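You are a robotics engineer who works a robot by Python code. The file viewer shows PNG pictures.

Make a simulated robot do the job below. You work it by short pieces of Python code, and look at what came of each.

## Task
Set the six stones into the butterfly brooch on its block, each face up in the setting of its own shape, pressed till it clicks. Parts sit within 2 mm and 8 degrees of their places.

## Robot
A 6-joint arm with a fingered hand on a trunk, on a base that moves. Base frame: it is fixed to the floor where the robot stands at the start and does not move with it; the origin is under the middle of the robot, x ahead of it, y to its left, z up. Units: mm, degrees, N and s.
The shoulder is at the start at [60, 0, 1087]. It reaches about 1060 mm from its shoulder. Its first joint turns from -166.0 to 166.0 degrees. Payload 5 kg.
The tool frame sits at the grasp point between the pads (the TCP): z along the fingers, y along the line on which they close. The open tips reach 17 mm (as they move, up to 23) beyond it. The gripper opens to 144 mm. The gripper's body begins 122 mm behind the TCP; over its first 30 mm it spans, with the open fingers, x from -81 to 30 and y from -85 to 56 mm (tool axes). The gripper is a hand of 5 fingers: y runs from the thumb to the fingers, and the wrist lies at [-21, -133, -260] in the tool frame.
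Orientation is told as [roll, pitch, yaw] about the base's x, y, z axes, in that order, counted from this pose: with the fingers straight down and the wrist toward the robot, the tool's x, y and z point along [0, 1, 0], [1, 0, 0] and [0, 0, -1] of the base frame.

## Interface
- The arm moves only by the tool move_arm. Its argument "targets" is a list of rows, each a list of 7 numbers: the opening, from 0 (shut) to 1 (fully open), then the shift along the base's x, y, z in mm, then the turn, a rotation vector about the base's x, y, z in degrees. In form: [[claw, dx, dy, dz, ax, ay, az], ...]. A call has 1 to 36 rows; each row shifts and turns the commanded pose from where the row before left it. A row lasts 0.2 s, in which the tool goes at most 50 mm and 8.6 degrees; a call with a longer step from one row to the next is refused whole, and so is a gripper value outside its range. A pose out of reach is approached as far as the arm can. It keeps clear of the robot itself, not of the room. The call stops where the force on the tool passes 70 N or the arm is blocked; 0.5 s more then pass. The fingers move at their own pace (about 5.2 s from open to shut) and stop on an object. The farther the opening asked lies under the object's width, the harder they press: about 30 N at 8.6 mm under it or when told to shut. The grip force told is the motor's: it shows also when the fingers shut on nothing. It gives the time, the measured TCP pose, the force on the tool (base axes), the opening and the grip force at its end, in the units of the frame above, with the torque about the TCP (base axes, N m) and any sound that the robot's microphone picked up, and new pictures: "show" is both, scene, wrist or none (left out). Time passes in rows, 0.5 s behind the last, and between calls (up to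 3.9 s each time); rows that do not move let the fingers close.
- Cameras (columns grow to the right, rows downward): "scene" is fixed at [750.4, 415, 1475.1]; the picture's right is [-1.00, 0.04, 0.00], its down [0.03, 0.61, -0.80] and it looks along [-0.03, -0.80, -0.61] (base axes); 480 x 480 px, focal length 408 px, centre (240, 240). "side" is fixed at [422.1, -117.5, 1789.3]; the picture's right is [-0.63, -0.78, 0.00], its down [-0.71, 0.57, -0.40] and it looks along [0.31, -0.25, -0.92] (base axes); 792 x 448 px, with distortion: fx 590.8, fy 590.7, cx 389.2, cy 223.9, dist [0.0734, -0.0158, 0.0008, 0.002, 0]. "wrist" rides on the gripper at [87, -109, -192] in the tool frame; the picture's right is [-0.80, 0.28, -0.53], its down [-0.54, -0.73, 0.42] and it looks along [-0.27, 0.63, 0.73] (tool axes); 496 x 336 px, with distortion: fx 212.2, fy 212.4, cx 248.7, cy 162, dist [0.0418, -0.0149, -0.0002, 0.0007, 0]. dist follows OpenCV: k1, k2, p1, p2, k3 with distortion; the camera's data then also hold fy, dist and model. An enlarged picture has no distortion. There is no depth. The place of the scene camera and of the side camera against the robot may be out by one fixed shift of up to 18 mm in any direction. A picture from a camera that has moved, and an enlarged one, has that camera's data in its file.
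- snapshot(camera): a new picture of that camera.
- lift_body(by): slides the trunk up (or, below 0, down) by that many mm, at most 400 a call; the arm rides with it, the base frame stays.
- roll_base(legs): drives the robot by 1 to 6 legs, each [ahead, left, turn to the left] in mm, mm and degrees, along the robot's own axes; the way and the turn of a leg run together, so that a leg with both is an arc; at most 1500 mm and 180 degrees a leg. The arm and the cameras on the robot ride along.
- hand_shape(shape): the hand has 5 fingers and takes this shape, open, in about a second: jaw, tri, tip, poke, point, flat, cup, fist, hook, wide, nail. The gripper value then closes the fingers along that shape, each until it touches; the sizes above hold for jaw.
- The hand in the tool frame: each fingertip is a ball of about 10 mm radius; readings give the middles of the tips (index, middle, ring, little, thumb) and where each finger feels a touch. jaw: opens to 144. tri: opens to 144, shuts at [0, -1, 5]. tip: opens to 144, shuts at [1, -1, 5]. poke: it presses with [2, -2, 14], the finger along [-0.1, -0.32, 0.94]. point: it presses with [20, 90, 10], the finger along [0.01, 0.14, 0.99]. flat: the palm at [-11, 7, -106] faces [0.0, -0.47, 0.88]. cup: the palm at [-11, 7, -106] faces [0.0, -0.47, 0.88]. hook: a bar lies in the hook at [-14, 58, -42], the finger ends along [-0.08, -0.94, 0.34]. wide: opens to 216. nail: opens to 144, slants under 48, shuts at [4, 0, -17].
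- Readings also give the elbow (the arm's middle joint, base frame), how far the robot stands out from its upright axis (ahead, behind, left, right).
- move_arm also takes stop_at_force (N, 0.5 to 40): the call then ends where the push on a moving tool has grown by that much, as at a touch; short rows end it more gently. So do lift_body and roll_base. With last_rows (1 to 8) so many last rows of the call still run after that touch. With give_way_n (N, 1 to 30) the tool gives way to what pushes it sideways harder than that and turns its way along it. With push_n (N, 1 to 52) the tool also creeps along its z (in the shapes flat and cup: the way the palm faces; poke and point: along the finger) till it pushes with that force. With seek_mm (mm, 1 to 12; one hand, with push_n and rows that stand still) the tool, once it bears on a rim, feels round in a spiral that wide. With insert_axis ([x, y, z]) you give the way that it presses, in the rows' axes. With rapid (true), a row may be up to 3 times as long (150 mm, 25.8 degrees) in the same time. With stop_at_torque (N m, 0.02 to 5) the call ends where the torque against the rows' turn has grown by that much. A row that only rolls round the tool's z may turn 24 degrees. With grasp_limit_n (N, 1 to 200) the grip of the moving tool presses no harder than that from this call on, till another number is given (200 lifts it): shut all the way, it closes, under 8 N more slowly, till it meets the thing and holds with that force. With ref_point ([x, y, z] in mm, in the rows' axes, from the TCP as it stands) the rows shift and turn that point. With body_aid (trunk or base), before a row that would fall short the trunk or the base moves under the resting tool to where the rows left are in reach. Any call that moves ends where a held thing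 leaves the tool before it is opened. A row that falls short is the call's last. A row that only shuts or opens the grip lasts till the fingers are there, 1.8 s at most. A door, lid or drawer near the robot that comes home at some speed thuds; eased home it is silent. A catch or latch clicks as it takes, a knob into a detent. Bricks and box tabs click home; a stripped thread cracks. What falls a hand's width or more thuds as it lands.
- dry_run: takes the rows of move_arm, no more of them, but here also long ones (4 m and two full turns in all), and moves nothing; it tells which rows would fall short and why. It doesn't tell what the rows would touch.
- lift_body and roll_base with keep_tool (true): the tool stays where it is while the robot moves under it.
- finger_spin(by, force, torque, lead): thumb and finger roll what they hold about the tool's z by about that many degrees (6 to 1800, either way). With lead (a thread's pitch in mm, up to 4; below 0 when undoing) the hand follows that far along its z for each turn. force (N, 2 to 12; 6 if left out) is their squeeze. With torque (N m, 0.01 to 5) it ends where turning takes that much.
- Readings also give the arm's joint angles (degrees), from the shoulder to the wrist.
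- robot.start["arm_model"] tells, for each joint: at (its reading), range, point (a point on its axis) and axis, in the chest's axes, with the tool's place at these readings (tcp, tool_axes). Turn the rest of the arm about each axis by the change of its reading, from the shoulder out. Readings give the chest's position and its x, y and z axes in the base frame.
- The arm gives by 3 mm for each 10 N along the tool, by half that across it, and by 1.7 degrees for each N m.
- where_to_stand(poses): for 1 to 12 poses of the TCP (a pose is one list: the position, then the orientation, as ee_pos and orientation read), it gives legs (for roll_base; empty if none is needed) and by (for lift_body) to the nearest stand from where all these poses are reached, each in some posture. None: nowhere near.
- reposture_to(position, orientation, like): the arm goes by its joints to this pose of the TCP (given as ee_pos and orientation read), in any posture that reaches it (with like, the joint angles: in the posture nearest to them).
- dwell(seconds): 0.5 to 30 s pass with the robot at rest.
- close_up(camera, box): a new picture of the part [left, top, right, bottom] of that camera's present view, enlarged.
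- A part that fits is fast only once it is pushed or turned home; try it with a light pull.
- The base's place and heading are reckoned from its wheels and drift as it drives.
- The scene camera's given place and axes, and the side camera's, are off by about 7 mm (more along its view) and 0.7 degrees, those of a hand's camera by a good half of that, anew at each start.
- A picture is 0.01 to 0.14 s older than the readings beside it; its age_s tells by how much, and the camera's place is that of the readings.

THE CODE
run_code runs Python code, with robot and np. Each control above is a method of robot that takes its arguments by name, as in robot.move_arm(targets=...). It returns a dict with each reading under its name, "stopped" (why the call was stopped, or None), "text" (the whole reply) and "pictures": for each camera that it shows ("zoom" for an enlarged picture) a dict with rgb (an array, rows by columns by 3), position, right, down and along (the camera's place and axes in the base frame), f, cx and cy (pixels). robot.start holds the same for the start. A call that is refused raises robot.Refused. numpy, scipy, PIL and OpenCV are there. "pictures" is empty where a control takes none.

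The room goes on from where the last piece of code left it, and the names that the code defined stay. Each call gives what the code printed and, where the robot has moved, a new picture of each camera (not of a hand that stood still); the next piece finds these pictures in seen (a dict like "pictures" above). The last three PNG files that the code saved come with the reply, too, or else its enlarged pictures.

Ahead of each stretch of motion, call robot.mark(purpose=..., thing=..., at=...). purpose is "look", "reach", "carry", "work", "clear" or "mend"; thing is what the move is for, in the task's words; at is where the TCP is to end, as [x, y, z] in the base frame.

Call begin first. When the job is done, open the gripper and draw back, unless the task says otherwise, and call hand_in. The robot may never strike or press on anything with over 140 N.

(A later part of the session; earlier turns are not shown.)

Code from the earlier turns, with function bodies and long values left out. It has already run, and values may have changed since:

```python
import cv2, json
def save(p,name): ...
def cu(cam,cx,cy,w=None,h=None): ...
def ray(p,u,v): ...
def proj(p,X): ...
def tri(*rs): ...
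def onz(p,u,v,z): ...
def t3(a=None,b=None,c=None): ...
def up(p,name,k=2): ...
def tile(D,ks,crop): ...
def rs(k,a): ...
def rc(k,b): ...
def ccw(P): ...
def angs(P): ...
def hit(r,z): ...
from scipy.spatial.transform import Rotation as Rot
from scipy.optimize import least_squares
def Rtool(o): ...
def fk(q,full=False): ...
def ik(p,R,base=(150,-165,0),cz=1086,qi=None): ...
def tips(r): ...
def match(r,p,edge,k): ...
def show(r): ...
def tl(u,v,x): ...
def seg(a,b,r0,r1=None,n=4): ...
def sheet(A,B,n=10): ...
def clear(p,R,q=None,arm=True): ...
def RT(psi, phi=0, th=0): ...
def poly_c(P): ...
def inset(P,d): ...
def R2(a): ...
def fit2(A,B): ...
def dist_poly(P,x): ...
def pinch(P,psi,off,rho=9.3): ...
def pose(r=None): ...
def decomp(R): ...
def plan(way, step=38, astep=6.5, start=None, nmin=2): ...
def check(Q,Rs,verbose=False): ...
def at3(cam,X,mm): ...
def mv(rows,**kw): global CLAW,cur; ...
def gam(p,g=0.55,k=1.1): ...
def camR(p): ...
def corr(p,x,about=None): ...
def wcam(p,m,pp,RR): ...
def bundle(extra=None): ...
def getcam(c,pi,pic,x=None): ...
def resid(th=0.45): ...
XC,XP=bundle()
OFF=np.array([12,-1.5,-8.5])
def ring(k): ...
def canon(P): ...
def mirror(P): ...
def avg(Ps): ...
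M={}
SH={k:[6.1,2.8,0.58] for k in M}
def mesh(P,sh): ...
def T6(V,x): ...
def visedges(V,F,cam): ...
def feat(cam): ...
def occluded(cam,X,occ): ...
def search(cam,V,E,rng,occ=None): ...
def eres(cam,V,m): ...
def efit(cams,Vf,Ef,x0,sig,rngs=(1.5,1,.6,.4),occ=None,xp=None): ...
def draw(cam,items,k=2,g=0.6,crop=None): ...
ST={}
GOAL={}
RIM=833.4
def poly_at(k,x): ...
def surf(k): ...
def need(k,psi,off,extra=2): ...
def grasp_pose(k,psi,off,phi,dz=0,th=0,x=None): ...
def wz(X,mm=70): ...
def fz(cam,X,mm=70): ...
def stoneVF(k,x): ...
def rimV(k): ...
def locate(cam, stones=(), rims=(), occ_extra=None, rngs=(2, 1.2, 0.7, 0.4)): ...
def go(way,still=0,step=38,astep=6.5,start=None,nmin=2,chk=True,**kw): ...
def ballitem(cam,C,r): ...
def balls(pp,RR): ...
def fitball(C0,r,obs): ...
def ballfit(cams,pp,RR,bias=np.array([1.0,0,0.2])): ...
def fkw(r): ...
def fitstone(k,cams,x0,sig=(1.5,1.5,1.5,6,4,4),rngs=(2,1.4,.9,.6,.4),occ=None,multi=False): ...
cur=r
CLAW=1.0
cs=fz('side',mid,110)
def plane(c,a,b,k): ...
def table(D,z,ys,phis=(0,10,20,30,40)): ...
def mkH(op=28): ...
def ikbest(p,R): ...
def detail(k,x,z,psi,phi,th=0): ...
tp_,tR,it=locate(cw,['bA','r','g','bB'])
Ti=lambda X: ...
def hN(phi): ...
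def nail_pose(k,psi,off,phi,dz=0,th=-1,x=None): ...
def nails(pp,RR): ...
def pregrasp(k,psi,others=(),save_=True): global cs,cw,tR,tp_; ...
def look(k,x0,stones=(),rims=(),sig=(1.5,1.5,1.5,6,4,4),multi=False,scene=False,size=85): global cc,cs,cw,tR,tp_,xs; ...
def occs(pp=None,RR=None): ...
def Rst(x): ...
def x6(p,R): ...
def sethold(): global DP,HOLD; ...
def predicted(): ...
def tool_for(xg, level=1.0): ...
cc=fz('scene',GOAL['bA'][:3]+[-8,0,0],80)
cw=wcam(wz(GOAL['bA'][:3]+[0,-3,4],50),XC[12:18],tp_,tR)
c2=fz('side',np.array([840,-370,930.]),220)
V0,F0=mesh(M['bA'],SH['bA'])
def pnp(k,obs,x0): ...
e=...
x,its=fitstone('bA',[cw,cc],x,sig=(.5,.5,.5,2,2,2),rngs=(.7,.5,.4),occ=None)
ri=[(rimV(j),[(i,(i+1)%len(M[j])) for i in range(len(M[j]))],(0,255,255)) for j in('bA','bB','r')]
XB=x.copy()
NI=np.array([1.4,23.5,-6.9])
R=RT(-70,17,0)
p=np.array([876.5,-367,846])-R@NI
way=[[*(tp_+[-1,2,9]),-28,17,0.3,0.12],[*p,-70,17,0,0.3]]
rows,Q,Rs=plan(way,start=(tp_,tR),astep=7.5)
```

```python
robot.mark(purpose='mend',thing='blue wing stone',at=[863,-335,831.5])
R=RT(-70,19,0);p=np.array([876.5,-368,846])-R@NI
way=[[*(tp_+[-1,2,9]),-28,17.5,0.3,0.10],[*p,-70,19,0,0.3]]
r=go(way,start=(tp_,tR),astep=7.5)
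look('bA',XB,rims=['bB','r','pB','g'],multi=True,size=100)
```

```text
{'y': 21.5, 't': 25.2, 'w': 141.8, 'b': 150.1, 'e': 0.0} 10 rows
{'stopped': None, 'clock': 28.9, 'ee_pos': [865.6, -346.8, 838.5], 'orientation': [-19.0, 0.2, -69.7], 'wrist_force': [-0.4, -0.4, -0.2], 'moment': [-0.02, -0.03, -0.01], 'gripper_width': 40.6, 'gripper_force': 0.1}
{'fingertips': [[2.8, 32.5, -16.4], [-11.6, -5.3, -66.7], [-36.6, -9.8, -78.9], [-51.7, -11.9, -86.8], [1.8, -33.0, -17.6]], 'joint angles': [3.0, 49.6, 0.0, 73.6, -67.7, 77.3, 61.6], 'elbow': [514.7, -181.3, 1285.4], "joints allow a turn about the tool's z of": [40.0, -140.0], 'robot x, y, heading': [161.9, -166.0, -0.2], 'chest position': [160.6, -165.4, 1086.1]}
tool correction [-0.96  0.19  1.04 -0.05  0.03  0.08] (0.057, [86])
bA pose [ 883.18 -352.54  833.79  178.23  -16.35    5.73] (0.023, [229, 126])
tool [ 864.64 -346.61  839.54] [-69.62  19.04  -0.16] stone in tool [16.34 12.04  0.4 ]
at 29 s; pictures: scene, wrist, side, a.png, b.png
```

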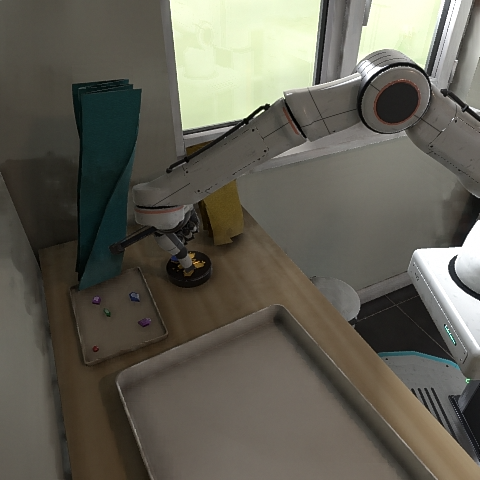

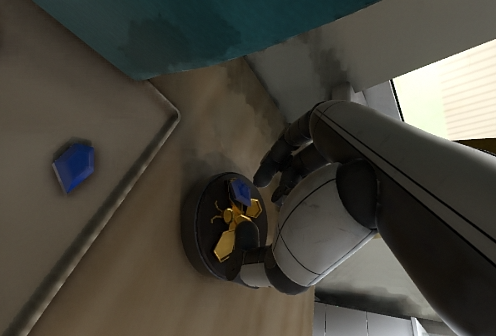

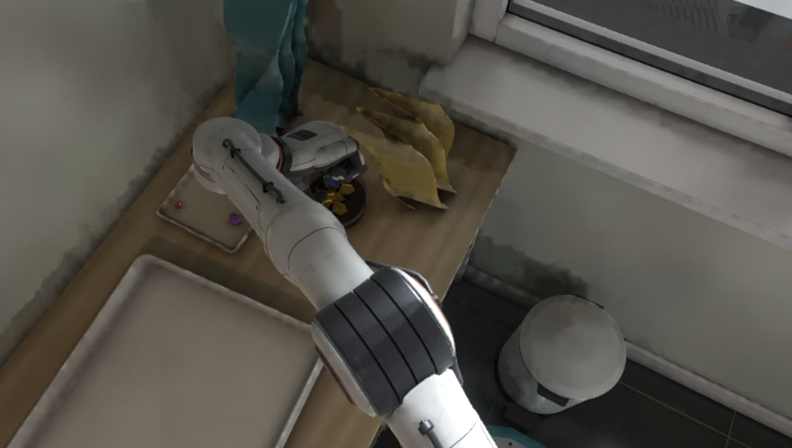

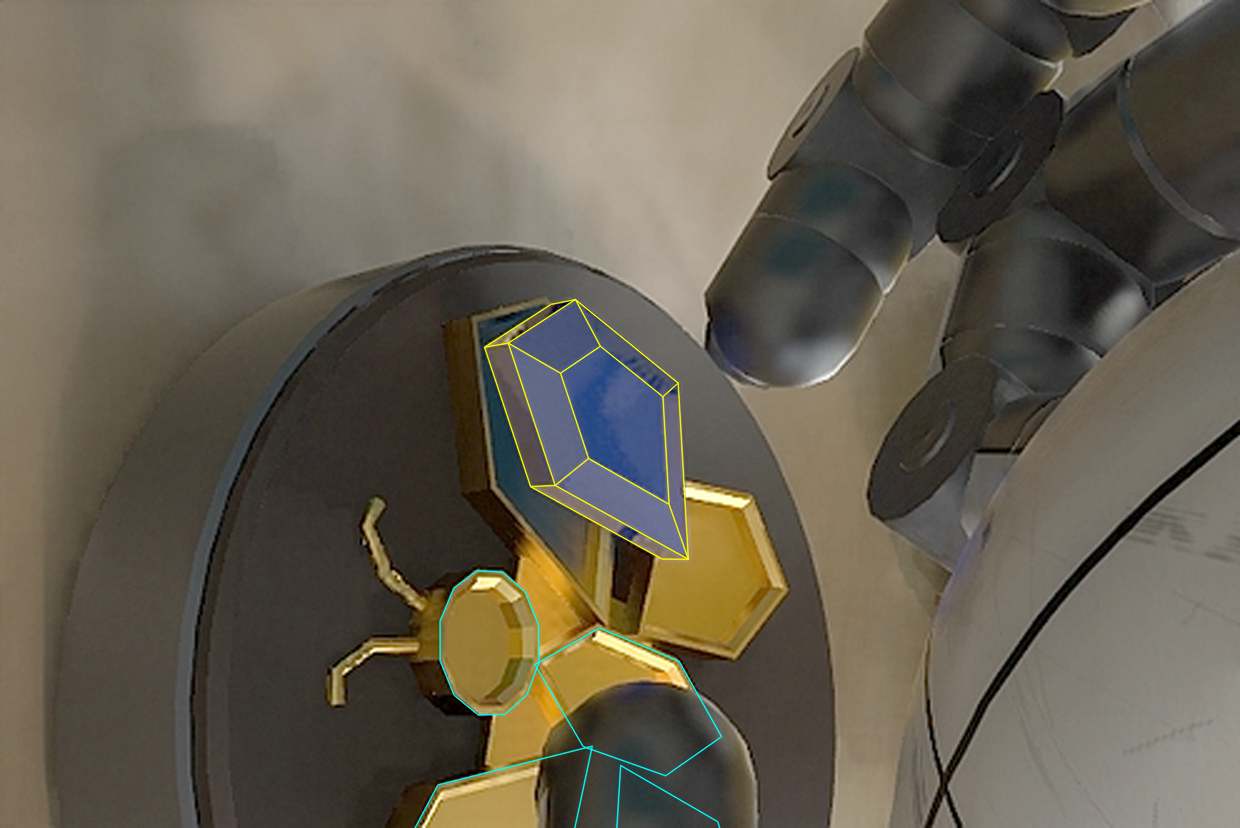

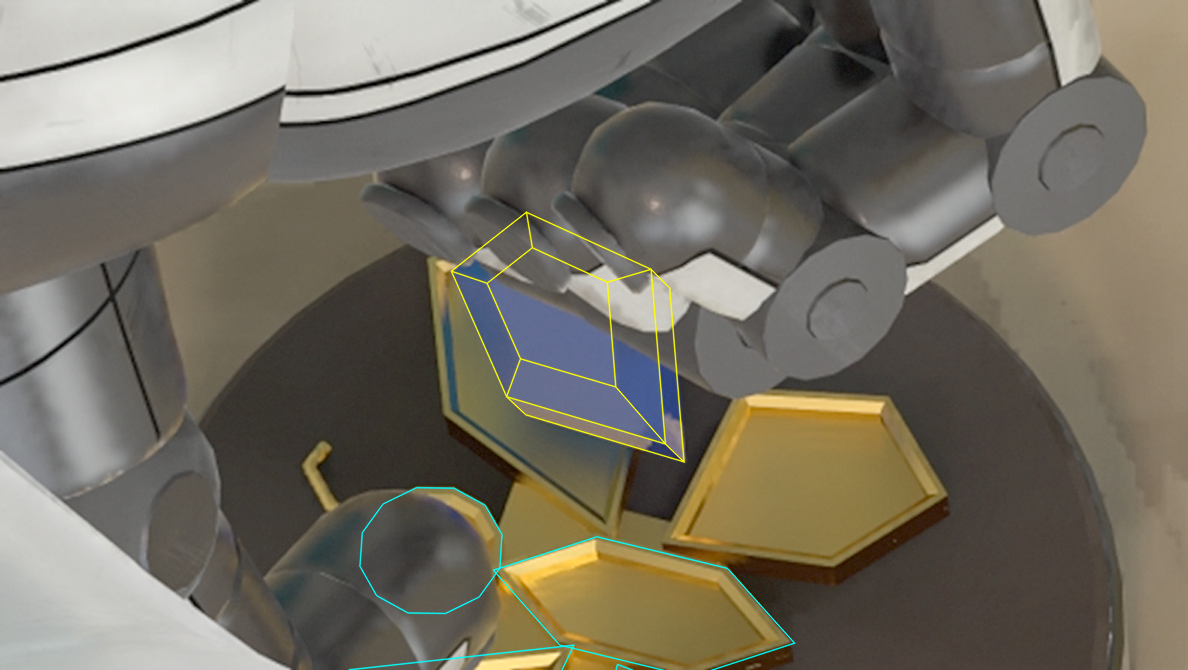

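```python
XB=xs.copy();Vb=T6(V0,XB);print(Vb[:5])
NI=np.array([1.4,24.5,-6.5])
e1=(Vb[2]-Vb[1]);e1/=np.linalg.norm(e1)
c0=Vb[1]+1.5*e1;Vg=T6(V0,GOAL['bA'][:6]);c1=Vg[1]+1.5*(Vg[2]-Vg[1])/np.linalg.norm(Vg[2]-Vg[1])
n0=np.array([c0[0]+.8,c0[1]-2.5,839.5]);n1=np.array([c1[0]+.3,c1[1]+.2,836.9]);now=tp_+tR@NI
print(now,n0,n1)
rows=[[CLAW,*((n0-now)*[.7,.3,.4]),0,0,0],[CLAW,*((n0-now)*[.3,.7,.6]),0,0,0]]+[[CLAW,*((n1-n0)/5),0,0,0]]*5
r=mv(rows,stop_at_force=3)
look('bA',np.r_[884,-347.5,832,167,-4,2],rims=['bB','r','pA','g'],multi=True,size=90,sig=(2,2,2,8,8,8));print(GOAL['bA'],tp_+tR@NI)
```

```text
[[ 863.34 -351.79  835.62]
 [ 881.06 -363.29  837.18]
 [ 897.24 -357.66  833.85]
 [ 898.06 -347.44  830.76]
 [ 881.28 -342.73  831.1 ]]
[ 876.4  -368.39  845.15] [ 883.25 -365.3   839.5 ] [ 881.05 -357.38  836.9 ]
{'stopped': None, 'clock': 30.6, 'ee_pos': [870.8, -336.3, 831.1], 'orientation': [-19.0, 0.2, -69.8], 'wrist_force': [0.4, -0.8, 0.5], 'moment': [0.02, -0.03, -0.01], 'gripper_width': 41.5, 'gripper_force': 0.0}
{'fingertips': [[2.8, 32.5, -16.4], [-11.6, -5.3, -66.7], [-36.6, -9.8, -78.9], [-51.7, -11.9, -86.8], [1.8, -33.0, -17.6]], 'touch': [[5.1, 25.1, -9.6], None, None, None, None], 'joint angles': [2.1, 51.1, 0.0, 72.2, -67.7, 78.0, 62.1], 'elbow': [519.7, -175.6, 1278.7], "joints allow a turn about the tool's z of": [40.0, -140.0], 'robot x, y, heading': [161.9, -166.0, -0.2], 'chest position': [160.6, -165.3, 1086.1]}
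tool correction [-0.35  0.62  0.81 -0.08  0.12  0.15] (0.065, [125])
bA pose [ 882.95 -346.76  834.01  173.29   -0.49    1.53] (0.042, [214, 89])
tool [ 870.45 -335.68  831.91] [-69.65  19.14  -0.16] stone in tool [ 6.73 14.73 -4.61]
[ 884.54 -347.52  833.4   162.37    0.      0.      2.  ] [ 882.21 -357.46  837.52]
at 31 s; pictures: scene, wrist, side, a.png, b.png
```

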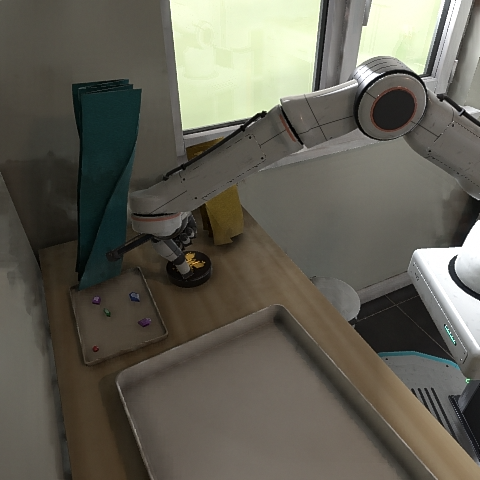

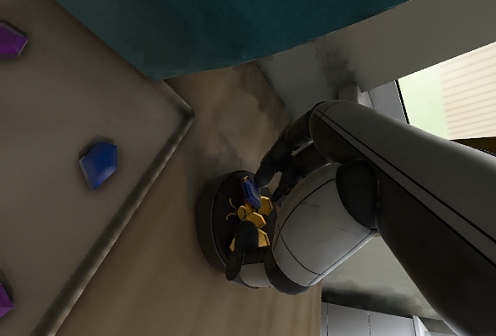

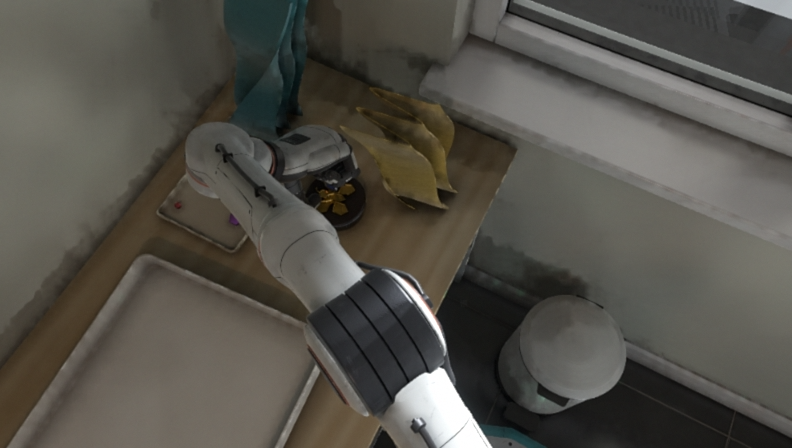

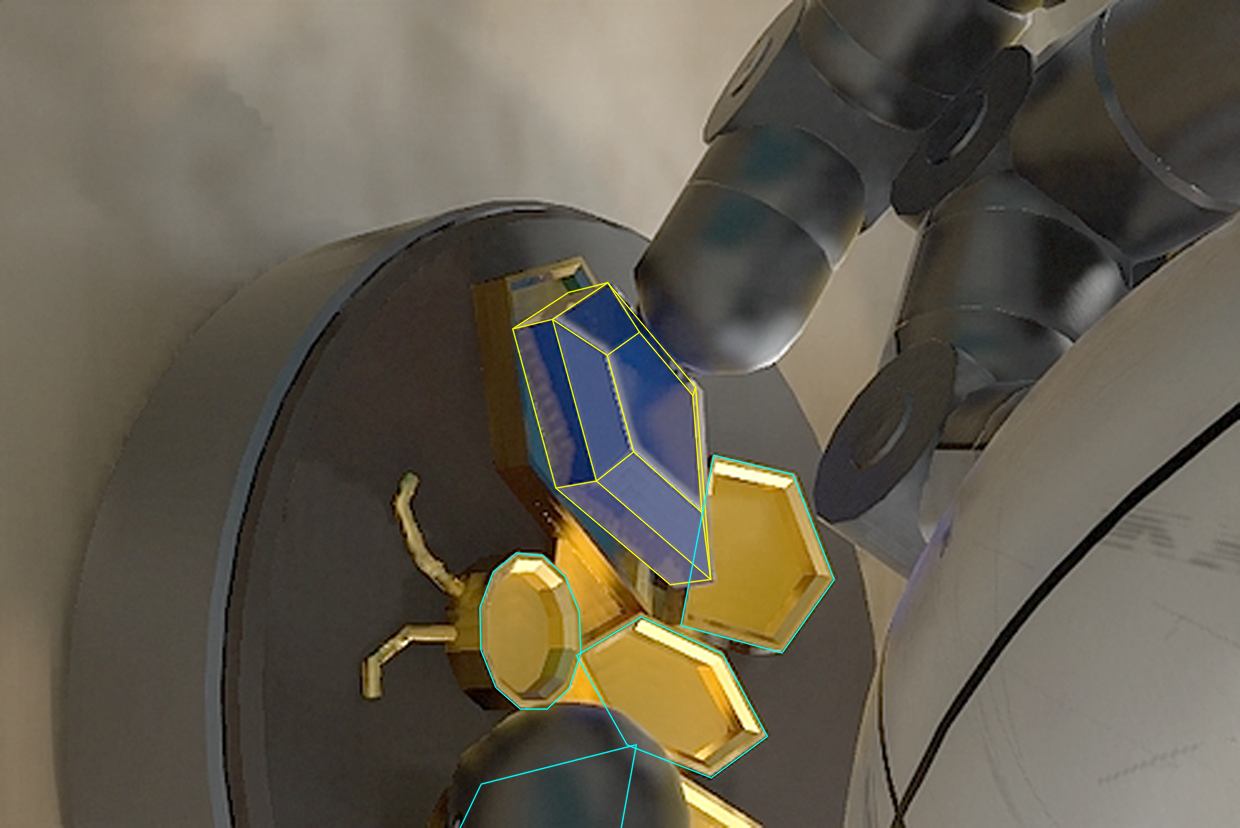

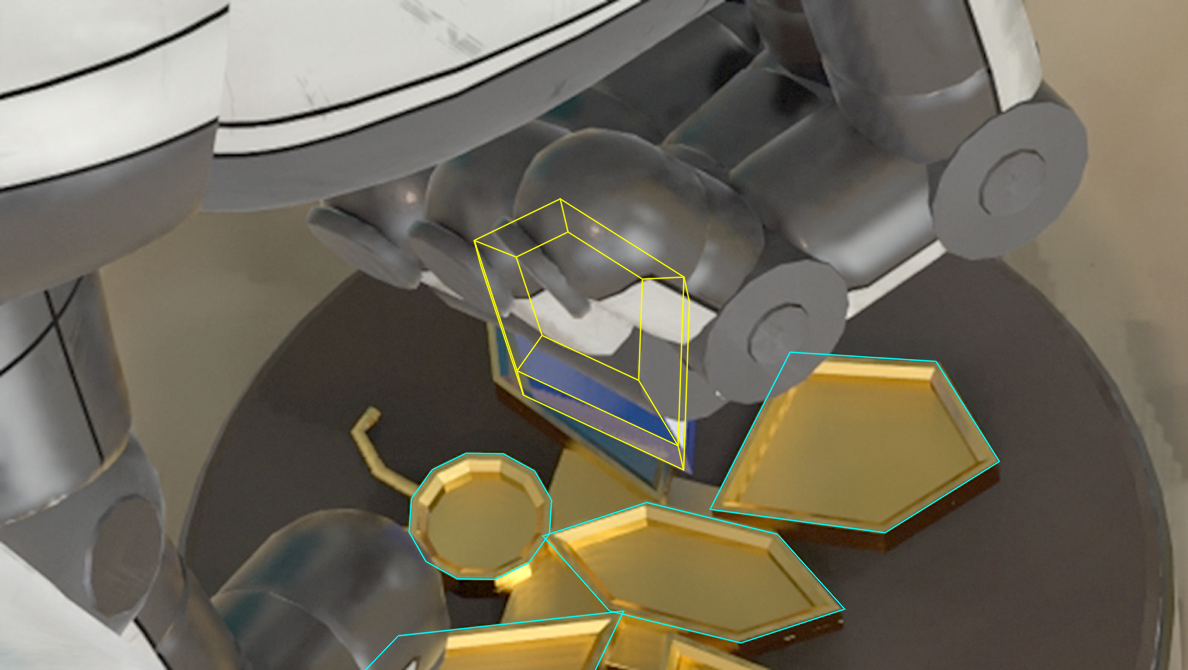

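```python
GN=np.array([3.5,-1.3,-6.2]);H=mkH(26)
XB=xs.copy();XB[2]=RIM;XB[4:]=0
gp=nail_pose('bA',-77,0,17,1.3,th=-0.5,x=XB)
d=gp-tp_
r=go([[*(tp_+d*.75),-75,17.5,-.4,0.3],[*gp,-77,17,-.5,0.18]],start=(tp_,tR),step=8)
look('bA',XB,rims=['bB','r','pA','g'],multi=True,size=90,sig=(1.5,1.5,.5,5,2,2))
print(nail_pose('bA',xs[3]-250,0,17,0,th=-.5,x=np.r_[xs[:2],RIM,xs[3],0,0])-tp_)
```

```text
pinch dev 14.3 width 19.9 com 0.4
{'y': 29.2, 't': 32.8, 'w': 125.5, 'b': 172.1, 'e': 0.0} 3 rows
{'stopped': None, 'clock': 31.7, 'ee_pos': [877.2, -350.4, 831.0], 'orientation': [-16.8, 0.5, -77.1], 'wrist_force': [0.0, -0.1, 0.7], 'moment': [-0.01, 0.0, 0.05], 'gripper_width': 31.5, 'gripper_force': 0.0}
{'fingertips': [[3.3, 25.1, -15.7], [-11.6, -5.3, -66.7], [-36.6, -9.8, -78.9], [-51.7, -11.9, -86.8], [3.1, -27.0, -17.1]], 'joint angles': [3.7, 53.9, 0.0, 66.7, -66.5, 82.5, 63.2], 'elbow': [528.5, -185.9, 1264.4], "joints allow a turn about the tool's z of": [30.0, -140.0], 'robot x, y, heading': [161.9, -166.0, -0.2], 'chest position': [160.7, -165.4, 1086.1]}
tool correction [ 0.3  -0.3   0.01  0.   -0.    0.  ] (0.054, [28])
bA pose [ 882.79 -347.72  833.99  170.06   -1.82    3.29] (0.055, [180, 166])
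tool [ 877.5  -350.7   831.01] [-77.1  16.8  -0.5] stone in tool [ 4.72 -1.75 -4.53]
pinch dev 13.8 width 19.9 com 0.4
[0.12 0.93 0.22]
at 32 s; pictures: scene, wrist, side, a.png, b.png
```

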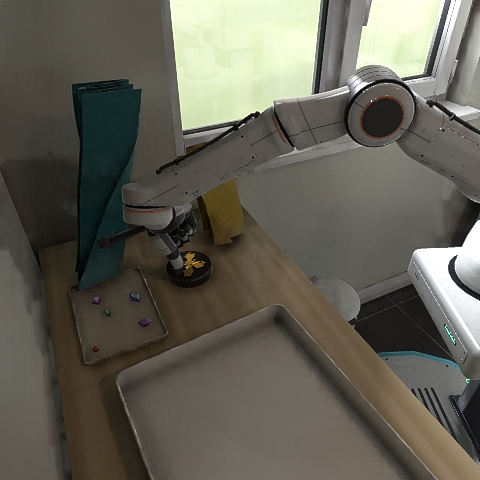

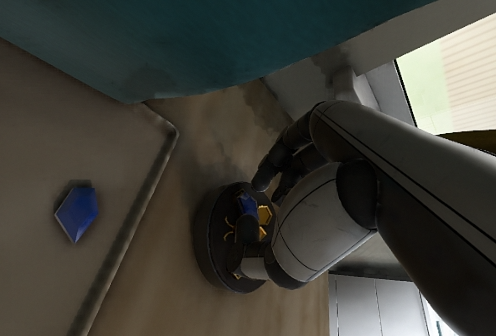

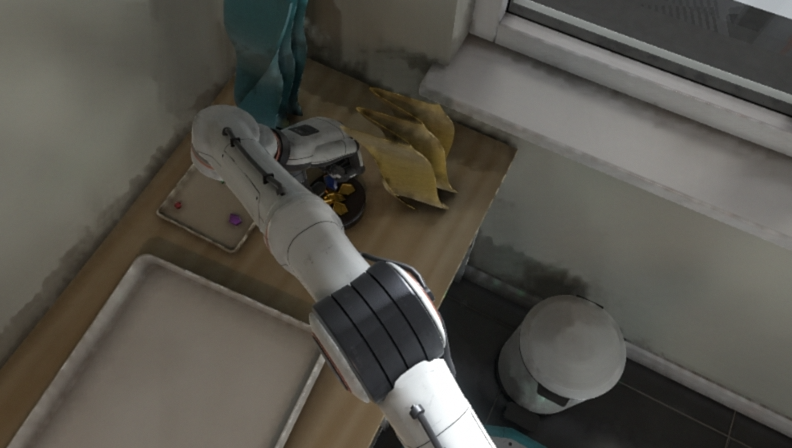

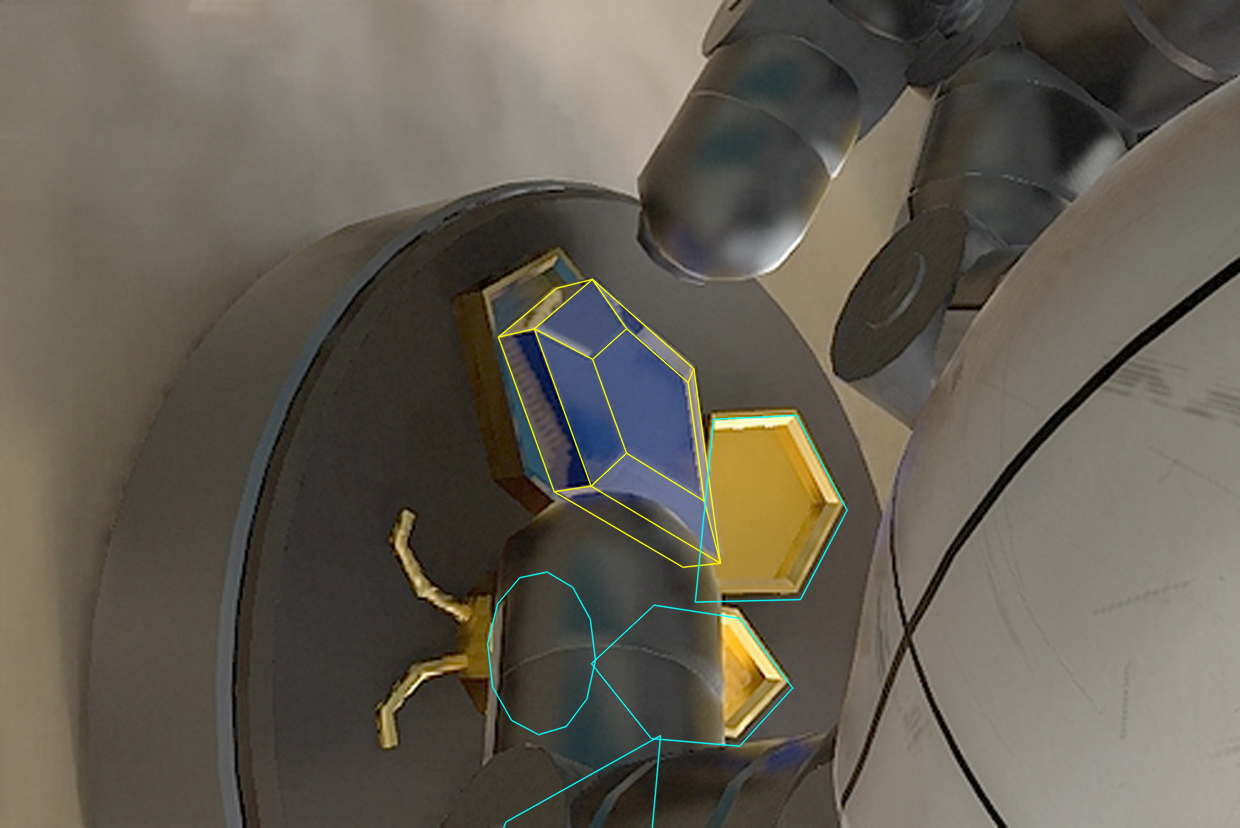

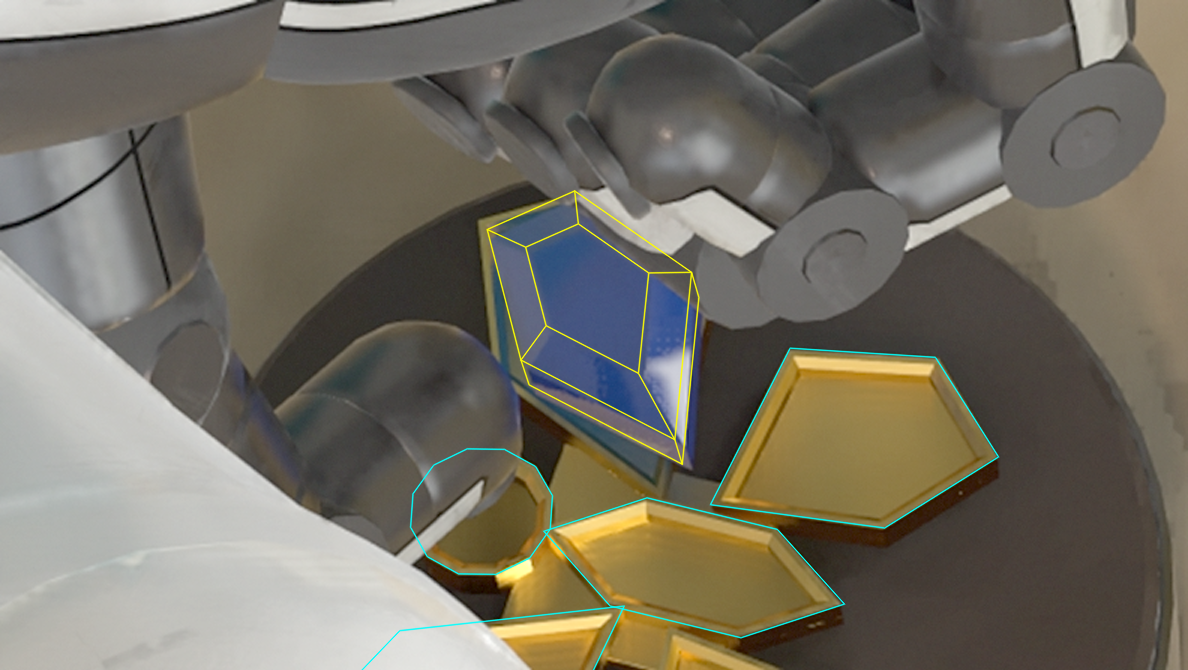

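```python
def occluded(cam,X,occ):
    if occ is None: return np.zeros(len(X),bool)
    hulls=[]
    if isinstance(occ,tuple): occ,hulls=occ
    D=X-cam['position'];L=np.linalg.norm(D,axis=1);D=D/L[:,None];C=occ[:,:3]-cam['position']
    t=D@C.T;d2=(C*C).sum(1)[None]-t*t
    m=((d2<(occ[:,3]+0.6)**2)&(t-np.sqrt(np.maximum(occ[:,3]**2-d2,0))<L[:,None]+0.5)).any(1)
    if hulls:
        U=proj(cam,X)
        for V in hulls:
            h=cv2.convexHull(proj(cam,V).astype(np.float32));dv=np.linalg.norm(V-cam['position'],axis=1).min()
            m|=np.array([cv2.pointPolygonTest(h,(float(u),float(v)),True)>-1.5 for u,v in U])&(L>dv)
    return m
def occs(pp=None,RR=None):
    if pp is None: pp,RR=pose()
    ft=np.array(cur['fingertips']);yt=ft[4,1]
    S=seg(ft[0],ft[0]+[0,22,-11.5],10,11,6)+seg(ft[4],ft[4]+[-4,-30,-10],11.5,12.5,8)+[[*ft[i],11] for i in(1,2,3)]
    S+=seg(ft[4]+[-4,-30,-10],(0,yt*.5-45,-68),13,13,5)+seg((0,yt*.4-42,-88),(0,-45,-125),19)
    for x,y,z in[(-12,45,-42),(-36,40,-52),(-60,29,-62)]: S+=seg((x,y,z),(x+2,y-36,z),12,n=4)
    S+=seg((-21,-82,-194),(-21,-133,-260),36,46,5)
    S=np.array(S);S=np.c_[S[:,:3]@RR.T+pp,S[:,3]]
    C=np.array(cur['chest axes']).T;pts=fk(np.array(cur['joint angles']),True)[2]@C.T+cur['chest position']
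    return np.vstack([S,seg(pts[4],pts[5],42,42,14)])
def score(cams,Vf,Ef,x,occ):
    sc_=0
    for i,c in enumerate(cams):
        V=Vf(x,i);m=search(c,V,Ef(V,c),.5,occ)
        if len(m):
            ppm=c['f']/((V.mean(0)-c['position'])@c['along']);w=m[:,7]*ppm;e=eres(c,V,m)/w
            sc_+=(w*np.exp(-(e/.15)**2)).sum()
    return sc_
def mfit(cams,Vf,Ef,x0,sig,starts,occ,rngs=(2,1.4,.9,.6,.4,.4)):
    best=None
    for d in starts:
        x,info=efit(cams,Vf,Ef,np.array(x0,float)+d,sig,rngs=rngs,occ=occ,xp=x0);s_=score(cams,Vf,Ef,x,occ)
        if best is None or s_>best[2]: best=(x,info,s_)
    x,info=efit(cams,Vf,Ef,best[0],sig,rngs=(.9,.7,.5,.4,.3),occ=occ,xp=x0);s_=score(cams,Vf,Ef,x,occ)
    return (x,info,s_) if s_>best[2] else best
SET={}
def locate(cam,stones=(),rims=(),hulls=()):
    pp,RR=pose();Vs=[];E=[];n0=0
    for k in stones:
        V,F=stoneVF(k,ST[k]);E+=[(a+n0,b+n0,s_) for a,b,s_ in visedges(V,F,cam)];Vs.append(V);n0+=len(V)
    for k in rims:
        V=rimV(k);n=len(V);E+=[(n0+i,n0+(i+1)%n,True) for i in range(n)];Vs.append(V);n0+=n
    V0=np.vstack(Vs)
    Vf=lambda x,i:(V0-pp-x[:3])@Rot.from_rotvec(np.radians(x[3:])).as_matrix()+pp
    x0=np.array([-.5,-.4,.8,0,0,0])
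    st=[np.zeros(6)]+[np.r_[sg*1.3*cam[a],0,0,0] for a in('right','down') for sg in(1,-1)]
    x,info,s_=mfit([cam],Vf,lambda V,c:E,x0,[.4,.4,.4,.07,.07,.07],st,(occs(),list(hulls)),rngs=(1.4,.9,.6,.4))
    print('tool correction',x,info,round(s_))
    return pp+x[:3],Rot.from_rotvec(np.radians(x[3:])).as_matrix()@RR,(Vf(x,0),E,(0,255,255))
def fitstone(k,cams,x0,sig=(1.5,1.5,1.5,6,4,4),occ=None,multi=True,rngs=(2,1.4,.9,.6,.4)):
    V,F=mesh(M[k],SH[k]);st=[np.zeros(6)]
    if multi: st+=[sg*np.eye(6)[i]*min(sig[i],(1.5,1.5,1.5,6,5,5)[i]) for i in range(6) for sg in(1,-1) if sig[i]>.4]
    x,info,s_=mfit(cams,lambda x,i:T6(V,x),lambda V,c:visedges(V,F,c),np.array(x0[:6],float),sig,st,occ,rngs)
    print(k,'pose',x,info,round(s_))
    return x,[(T6(V,x),visedges(T6(V,x),F,c),(255,255,0)) for c in cams]
def look(k,x0,stones=(),rims=(),sig=(1.5,1.5,1.5,6,4,4),multi=True,scene=False,side=True,size=85):
    global cw,cs,cc,tp_,tR,xs
    cw=wz(np.array(x0[:3])+[0,0,5],size);cs=fz('side',np.array(x0[:3]),75)
    if stones or rims:
        tp_,tR,it=locate(cw,stones,rims,[stoneVF(k,x0)[0]]);cw=wcam(cw,XC[12:18],tp_,tR)
    else: tp_,tR=pose();tp_=tp_+[-.5,-.4,.8];cw=wcam(cw,XC[12:18],tp_,tR)
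    cams=[cw]+([cs] if side else [])
    if scene: cc=fz('scene',np.array(x0[:3]),75);cams.append(cc)
    xs,its=fitstone(k,cams,x0,sig=sig,occ=occs(tp_,tR),multi=multi)
    ri=[(rimV(j),[(i,(i+1)%len(M[j])) for i in range(len(M[j]))],(0,255,255)) for j in rims]
    for c,it,n in zip(cams,its,'abc'):
        si=[(stoneVF(j,ST[j])[0],visedges(*stoneVF(j,ST[j]),c),(0,255,255)) for j in stones]
        save(draw(c,[it]+ri+si,2.5 if c is cw else 1.5 if c is cs else 2),n+'.png')
    print('tool',tp_,decomp(tR),'stone in tool',tR.T@(xs[:3]-tp_))
look('bA',np.r_[882.5,-347.7,833.4,172,-2,2],rims=['bA','pA','g'],size=75,sig=(1.5,1.5,1,5,5,5))
for psi in(-83,-80,-77,-74,-71):
    print(psi,[round(pinch(poly_at('bA',xs),psi,o,7)[0]) for o in(-3,-2,-1.5,-1,-.5,0,1)])
```

```text
tool correction [ 0.12  0.77  0.68 -0.03  0.13  0.08] (0.051, [107]) 100
bA pose [ 881.97 -347.82  833.53  171.64   -2.85    3.09] (0.034, [180, 193]) 176
tool [ 877.32 -349.63  831.68] [-77.02  16.93  -0.5 ] stone in tool [ 4.2  -0.73 -3.2 ]
-83 [22, 22, 22, 22, 19, 13, 9]
-80 [17, 17, 17, 17, 17, 17, 7]
-77 [12, 12, 12, 12, 12, 12, 12]
-74 [7, 7, 7, 7, 7, 7, 7]
-71 [6, 6, 6, 6, 6, 6, 6]
at 32 s; pictures: a.png, b.png
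```

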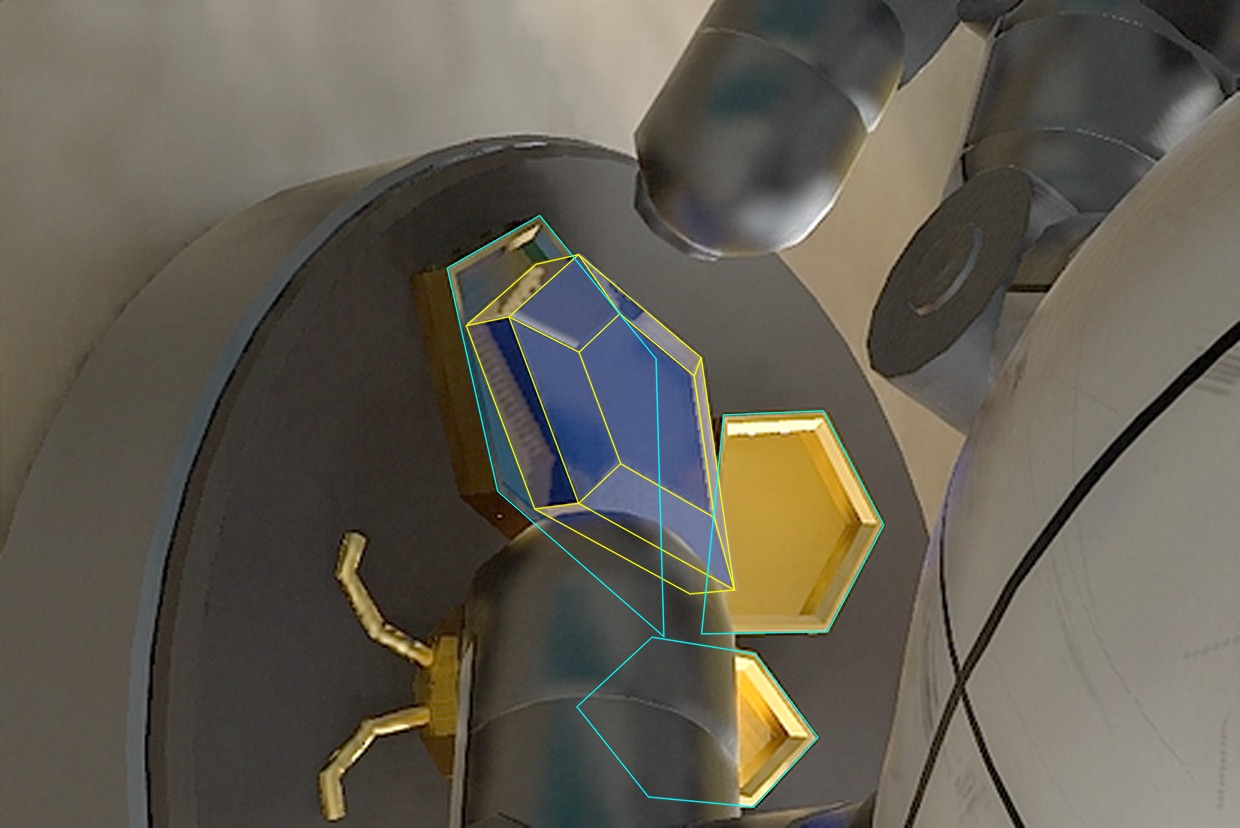

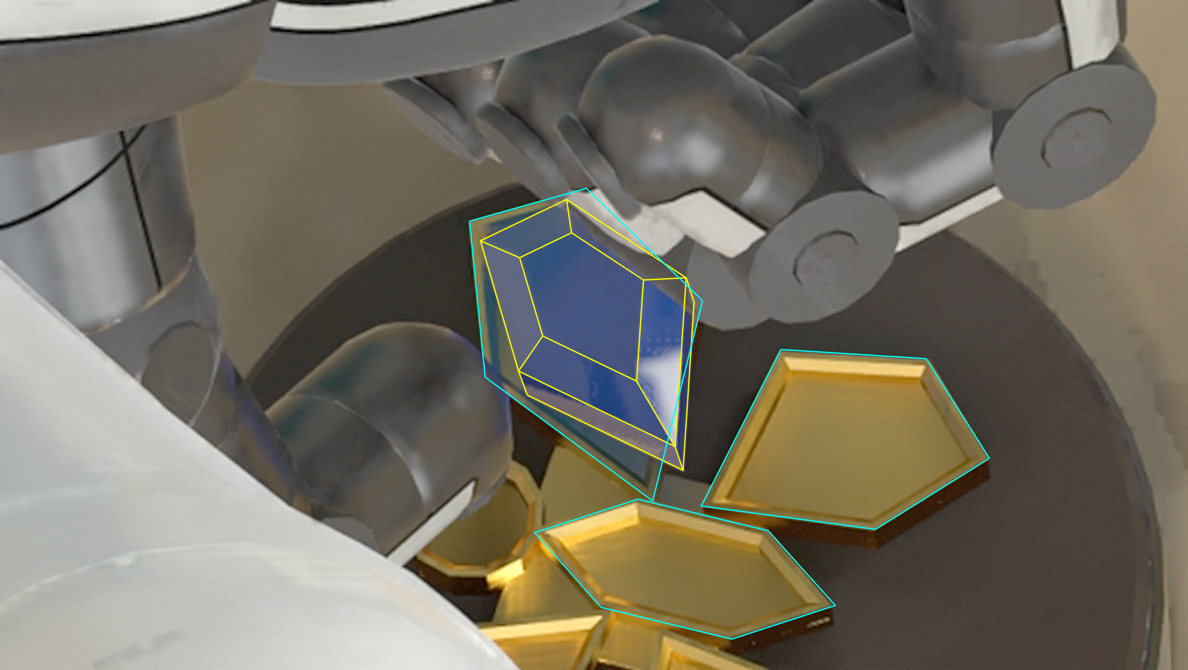

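```python
XB=xs.copy()
r=mv([[0,0,0,0,0,0,0]]*2,grasp_limit_n=3)
look('bA',XB,rims=['bA','pA','g'],size=75,sig=(1.5,1.5,1,5,5,5))
p1,R1_=tool_for(GOAL['bA'][:6]);print(p1-tp_,decomp(R1_))
```

```text
{'stopped': None, 'clock': 33.4, 'ee_pos': [877.0, -351.7, 831.7], 'orientation': [-16.9, 0.5, -77.1], 'wrist_force': [1.0, -2.3, 1.3], 'moment': [0.0, -0.03, -0.02], 'gripper_width': 10.4, 'gripper_force': 2.5}
{'mean force': [0.07, -0.9, 0.47], 'fingertips': [[4.6, 14.8, -15.0], [-12.0, -4.9, -74.2], [-34.9, -7.5, -85.4], [-52.1, -9.6, -93.5], [3.4, -20.0, -16.8]], 'touch': [[1.2, 7.1, -8.4], None, None, None, [0.9, -11.9, -6.4]], 'joint angles': [3.7, 53.9, 0.0, 66.7, -66.6, 82.5, 63.2], 'elbow': [528.5, -185.9, 1264.4], "joints allow a turn about the tool's z of": [30.0, -140.0], 'robot x, y, heading': [161.9, -166.1, -0.2], 'chest position': [160.7, -165.6, 1086.1]}
tool correction [ 0.13  1.09  0.11 -0.04  0.1   0.04] (0.055, [83]) 77
bA pose [ 882.41 -346.79  834.42  171.     -2.5     3.03] (0.028, [101, 103]) 97
tool [ 877.13 -350.61  831.81] [-77.06  17.01  -0.48] stone in tool [ 4.99 -2.56 -4.23]
[ 1.78  0.2  -1.46] [-85.61  13.5   -2.24]
at 33 s; pictures: scene, wrist, side, a.png, b.png
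```

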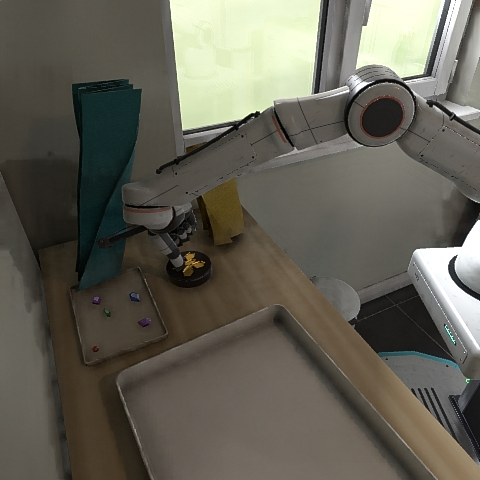

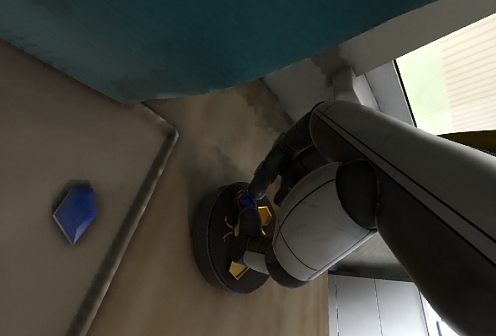

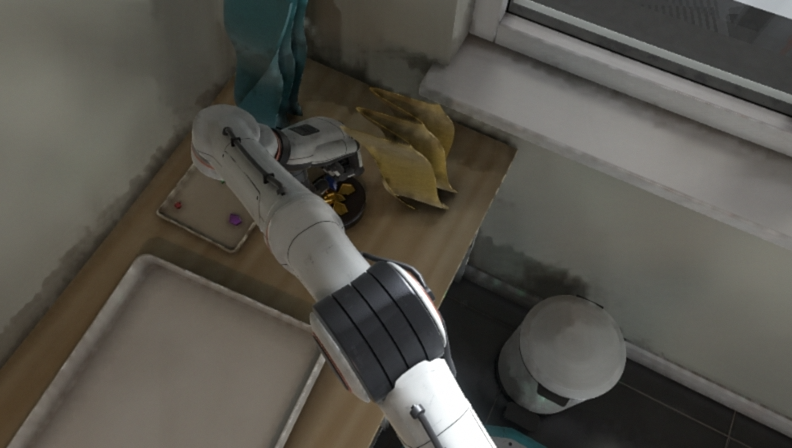

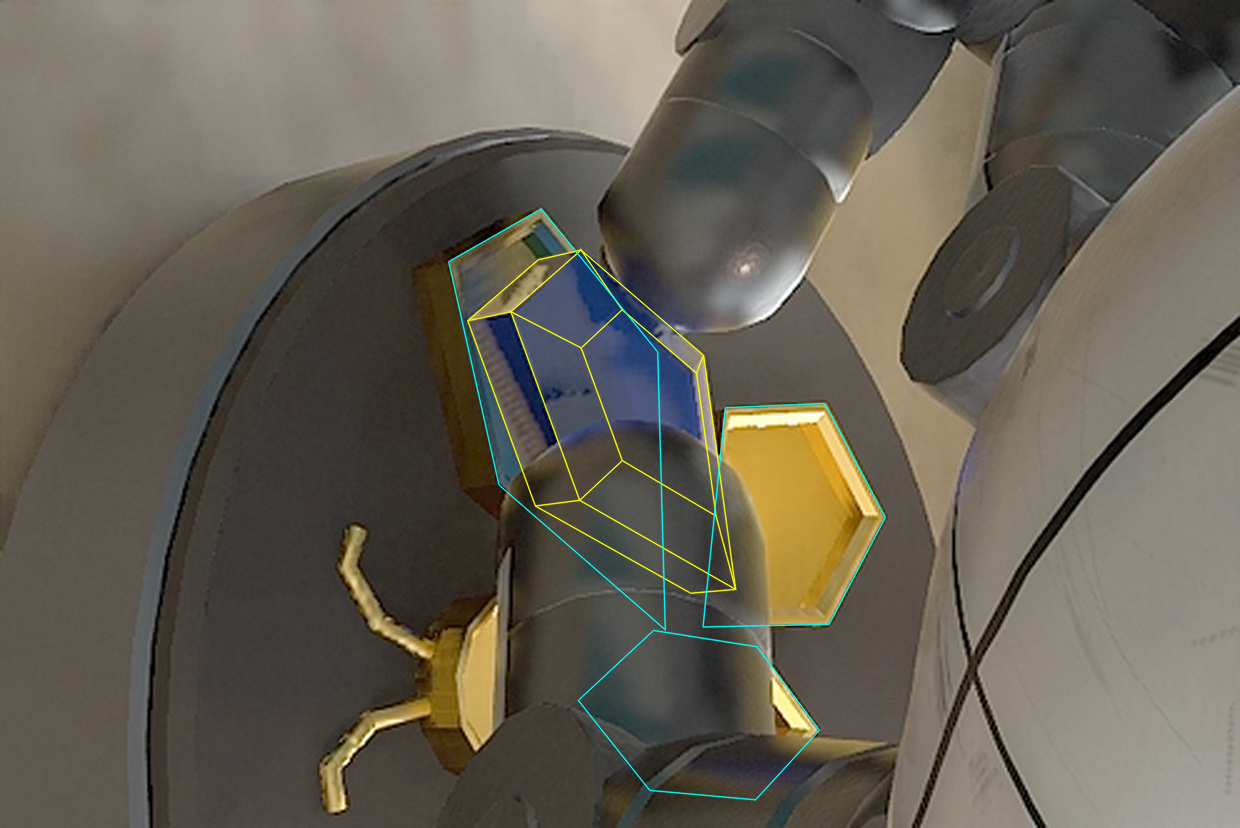

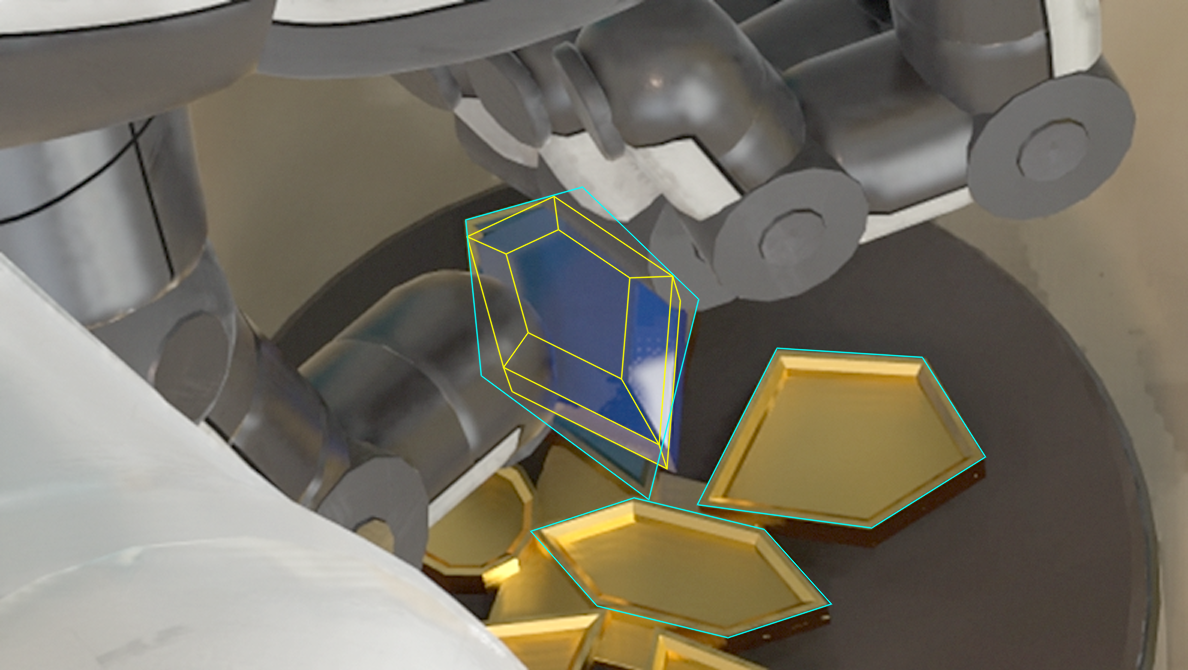

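```python
xs,_=fitstone('bA',[cw,cs],XB,sig=(.3,.3,.3,1,1,1),occ=occs(tp_,tR),multi=False,rngs=(.6,.5,.4))
p1,R1_=tool_for(GOAL['bA'][:6]+[0,0,-.1,0,0,0],.8);a1=decomp(R1_);a0=decomp(tR);print(p1-tp_,a1)
robot.mark(purpose='carry',thing='blue wing stone',at=list(p1))
r=go([[*((tp_+p1)/2+[0,0,.9]),*((a0+a1)/2),0],[*p1,*a1,0]],start=(tp_,tR),astep=4,nmin=3)
look('bA',GOAL['bA'][:6],rims=['bA','pA','g','r'],size=75,sig=(1,1,1,3,3,3));print(xs-GOAL['bA'][:6])
```

```text
bA pose [ 881.82 -347.6   833.54  170.82   -3.86    2.72] (0.028, [98, 145]) 110
[ 2.42  0.89 -0.58] [-85.42  14.09  -2.9 ]
{'y': 22.1, 't': 32.9, 'w': 124.6, 'b': 190.6, 'e': 0.0} 3 rows
{'stopped': None, 'clock': 34.3, 'ee_pos': [879.9, -349.8, 831.8], 'orientation': [-14.0, 2.7, -85.9], 'wrist_force': [-0.1, 0.6, 0.8], 'moment': [0.01, -0.03, -0.05], 'gripper_width': 10.2, 'gripper_force': 2.9}
{'fingertips': [[3.6, 14.8, -15.0], [-11.9, -5.2, -75.7], [-35.9, -8.5, -86.2], [-51.7, -10.4, -94.4], [3.5, -18.6, -17.3]], 'touch': [[0.1, 8.1, -6.9], None, None, None, [-2.6, -11.0, -5.7]], 'joint angles': [4.9, 55.6, 0.0, 62.3, -63.3, 87.0, 65.4], 'elbow': [534.1, -190.0, 1253.8], "joints allow a turn about the tool's z of": [30.0, -150.0], 'robot x, y, heading': [161.9, -166.0, -0.2], 'chest position': [160.7, -165.5, 1086.1]}
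tool correction [ 0.13  1.2  -0.2  -0.03  0.11  0.13] (0.057, [100]) 87
bA pose [ 884.07 -346.89  832.93  159.2     0.15    3.9 ] (0.034, [101, 126]) 111
tool [ 880.03 -348.6   831.6 ] [-85.78  14.11  -2.68] stone in tool [ 3.73 -1.47 -2.24]
[-0.47  0.63 -0.47 -3.16  0.15  3.9 ]
at 34 s; pictures: scene, wrist, side, a.png, b.png
```

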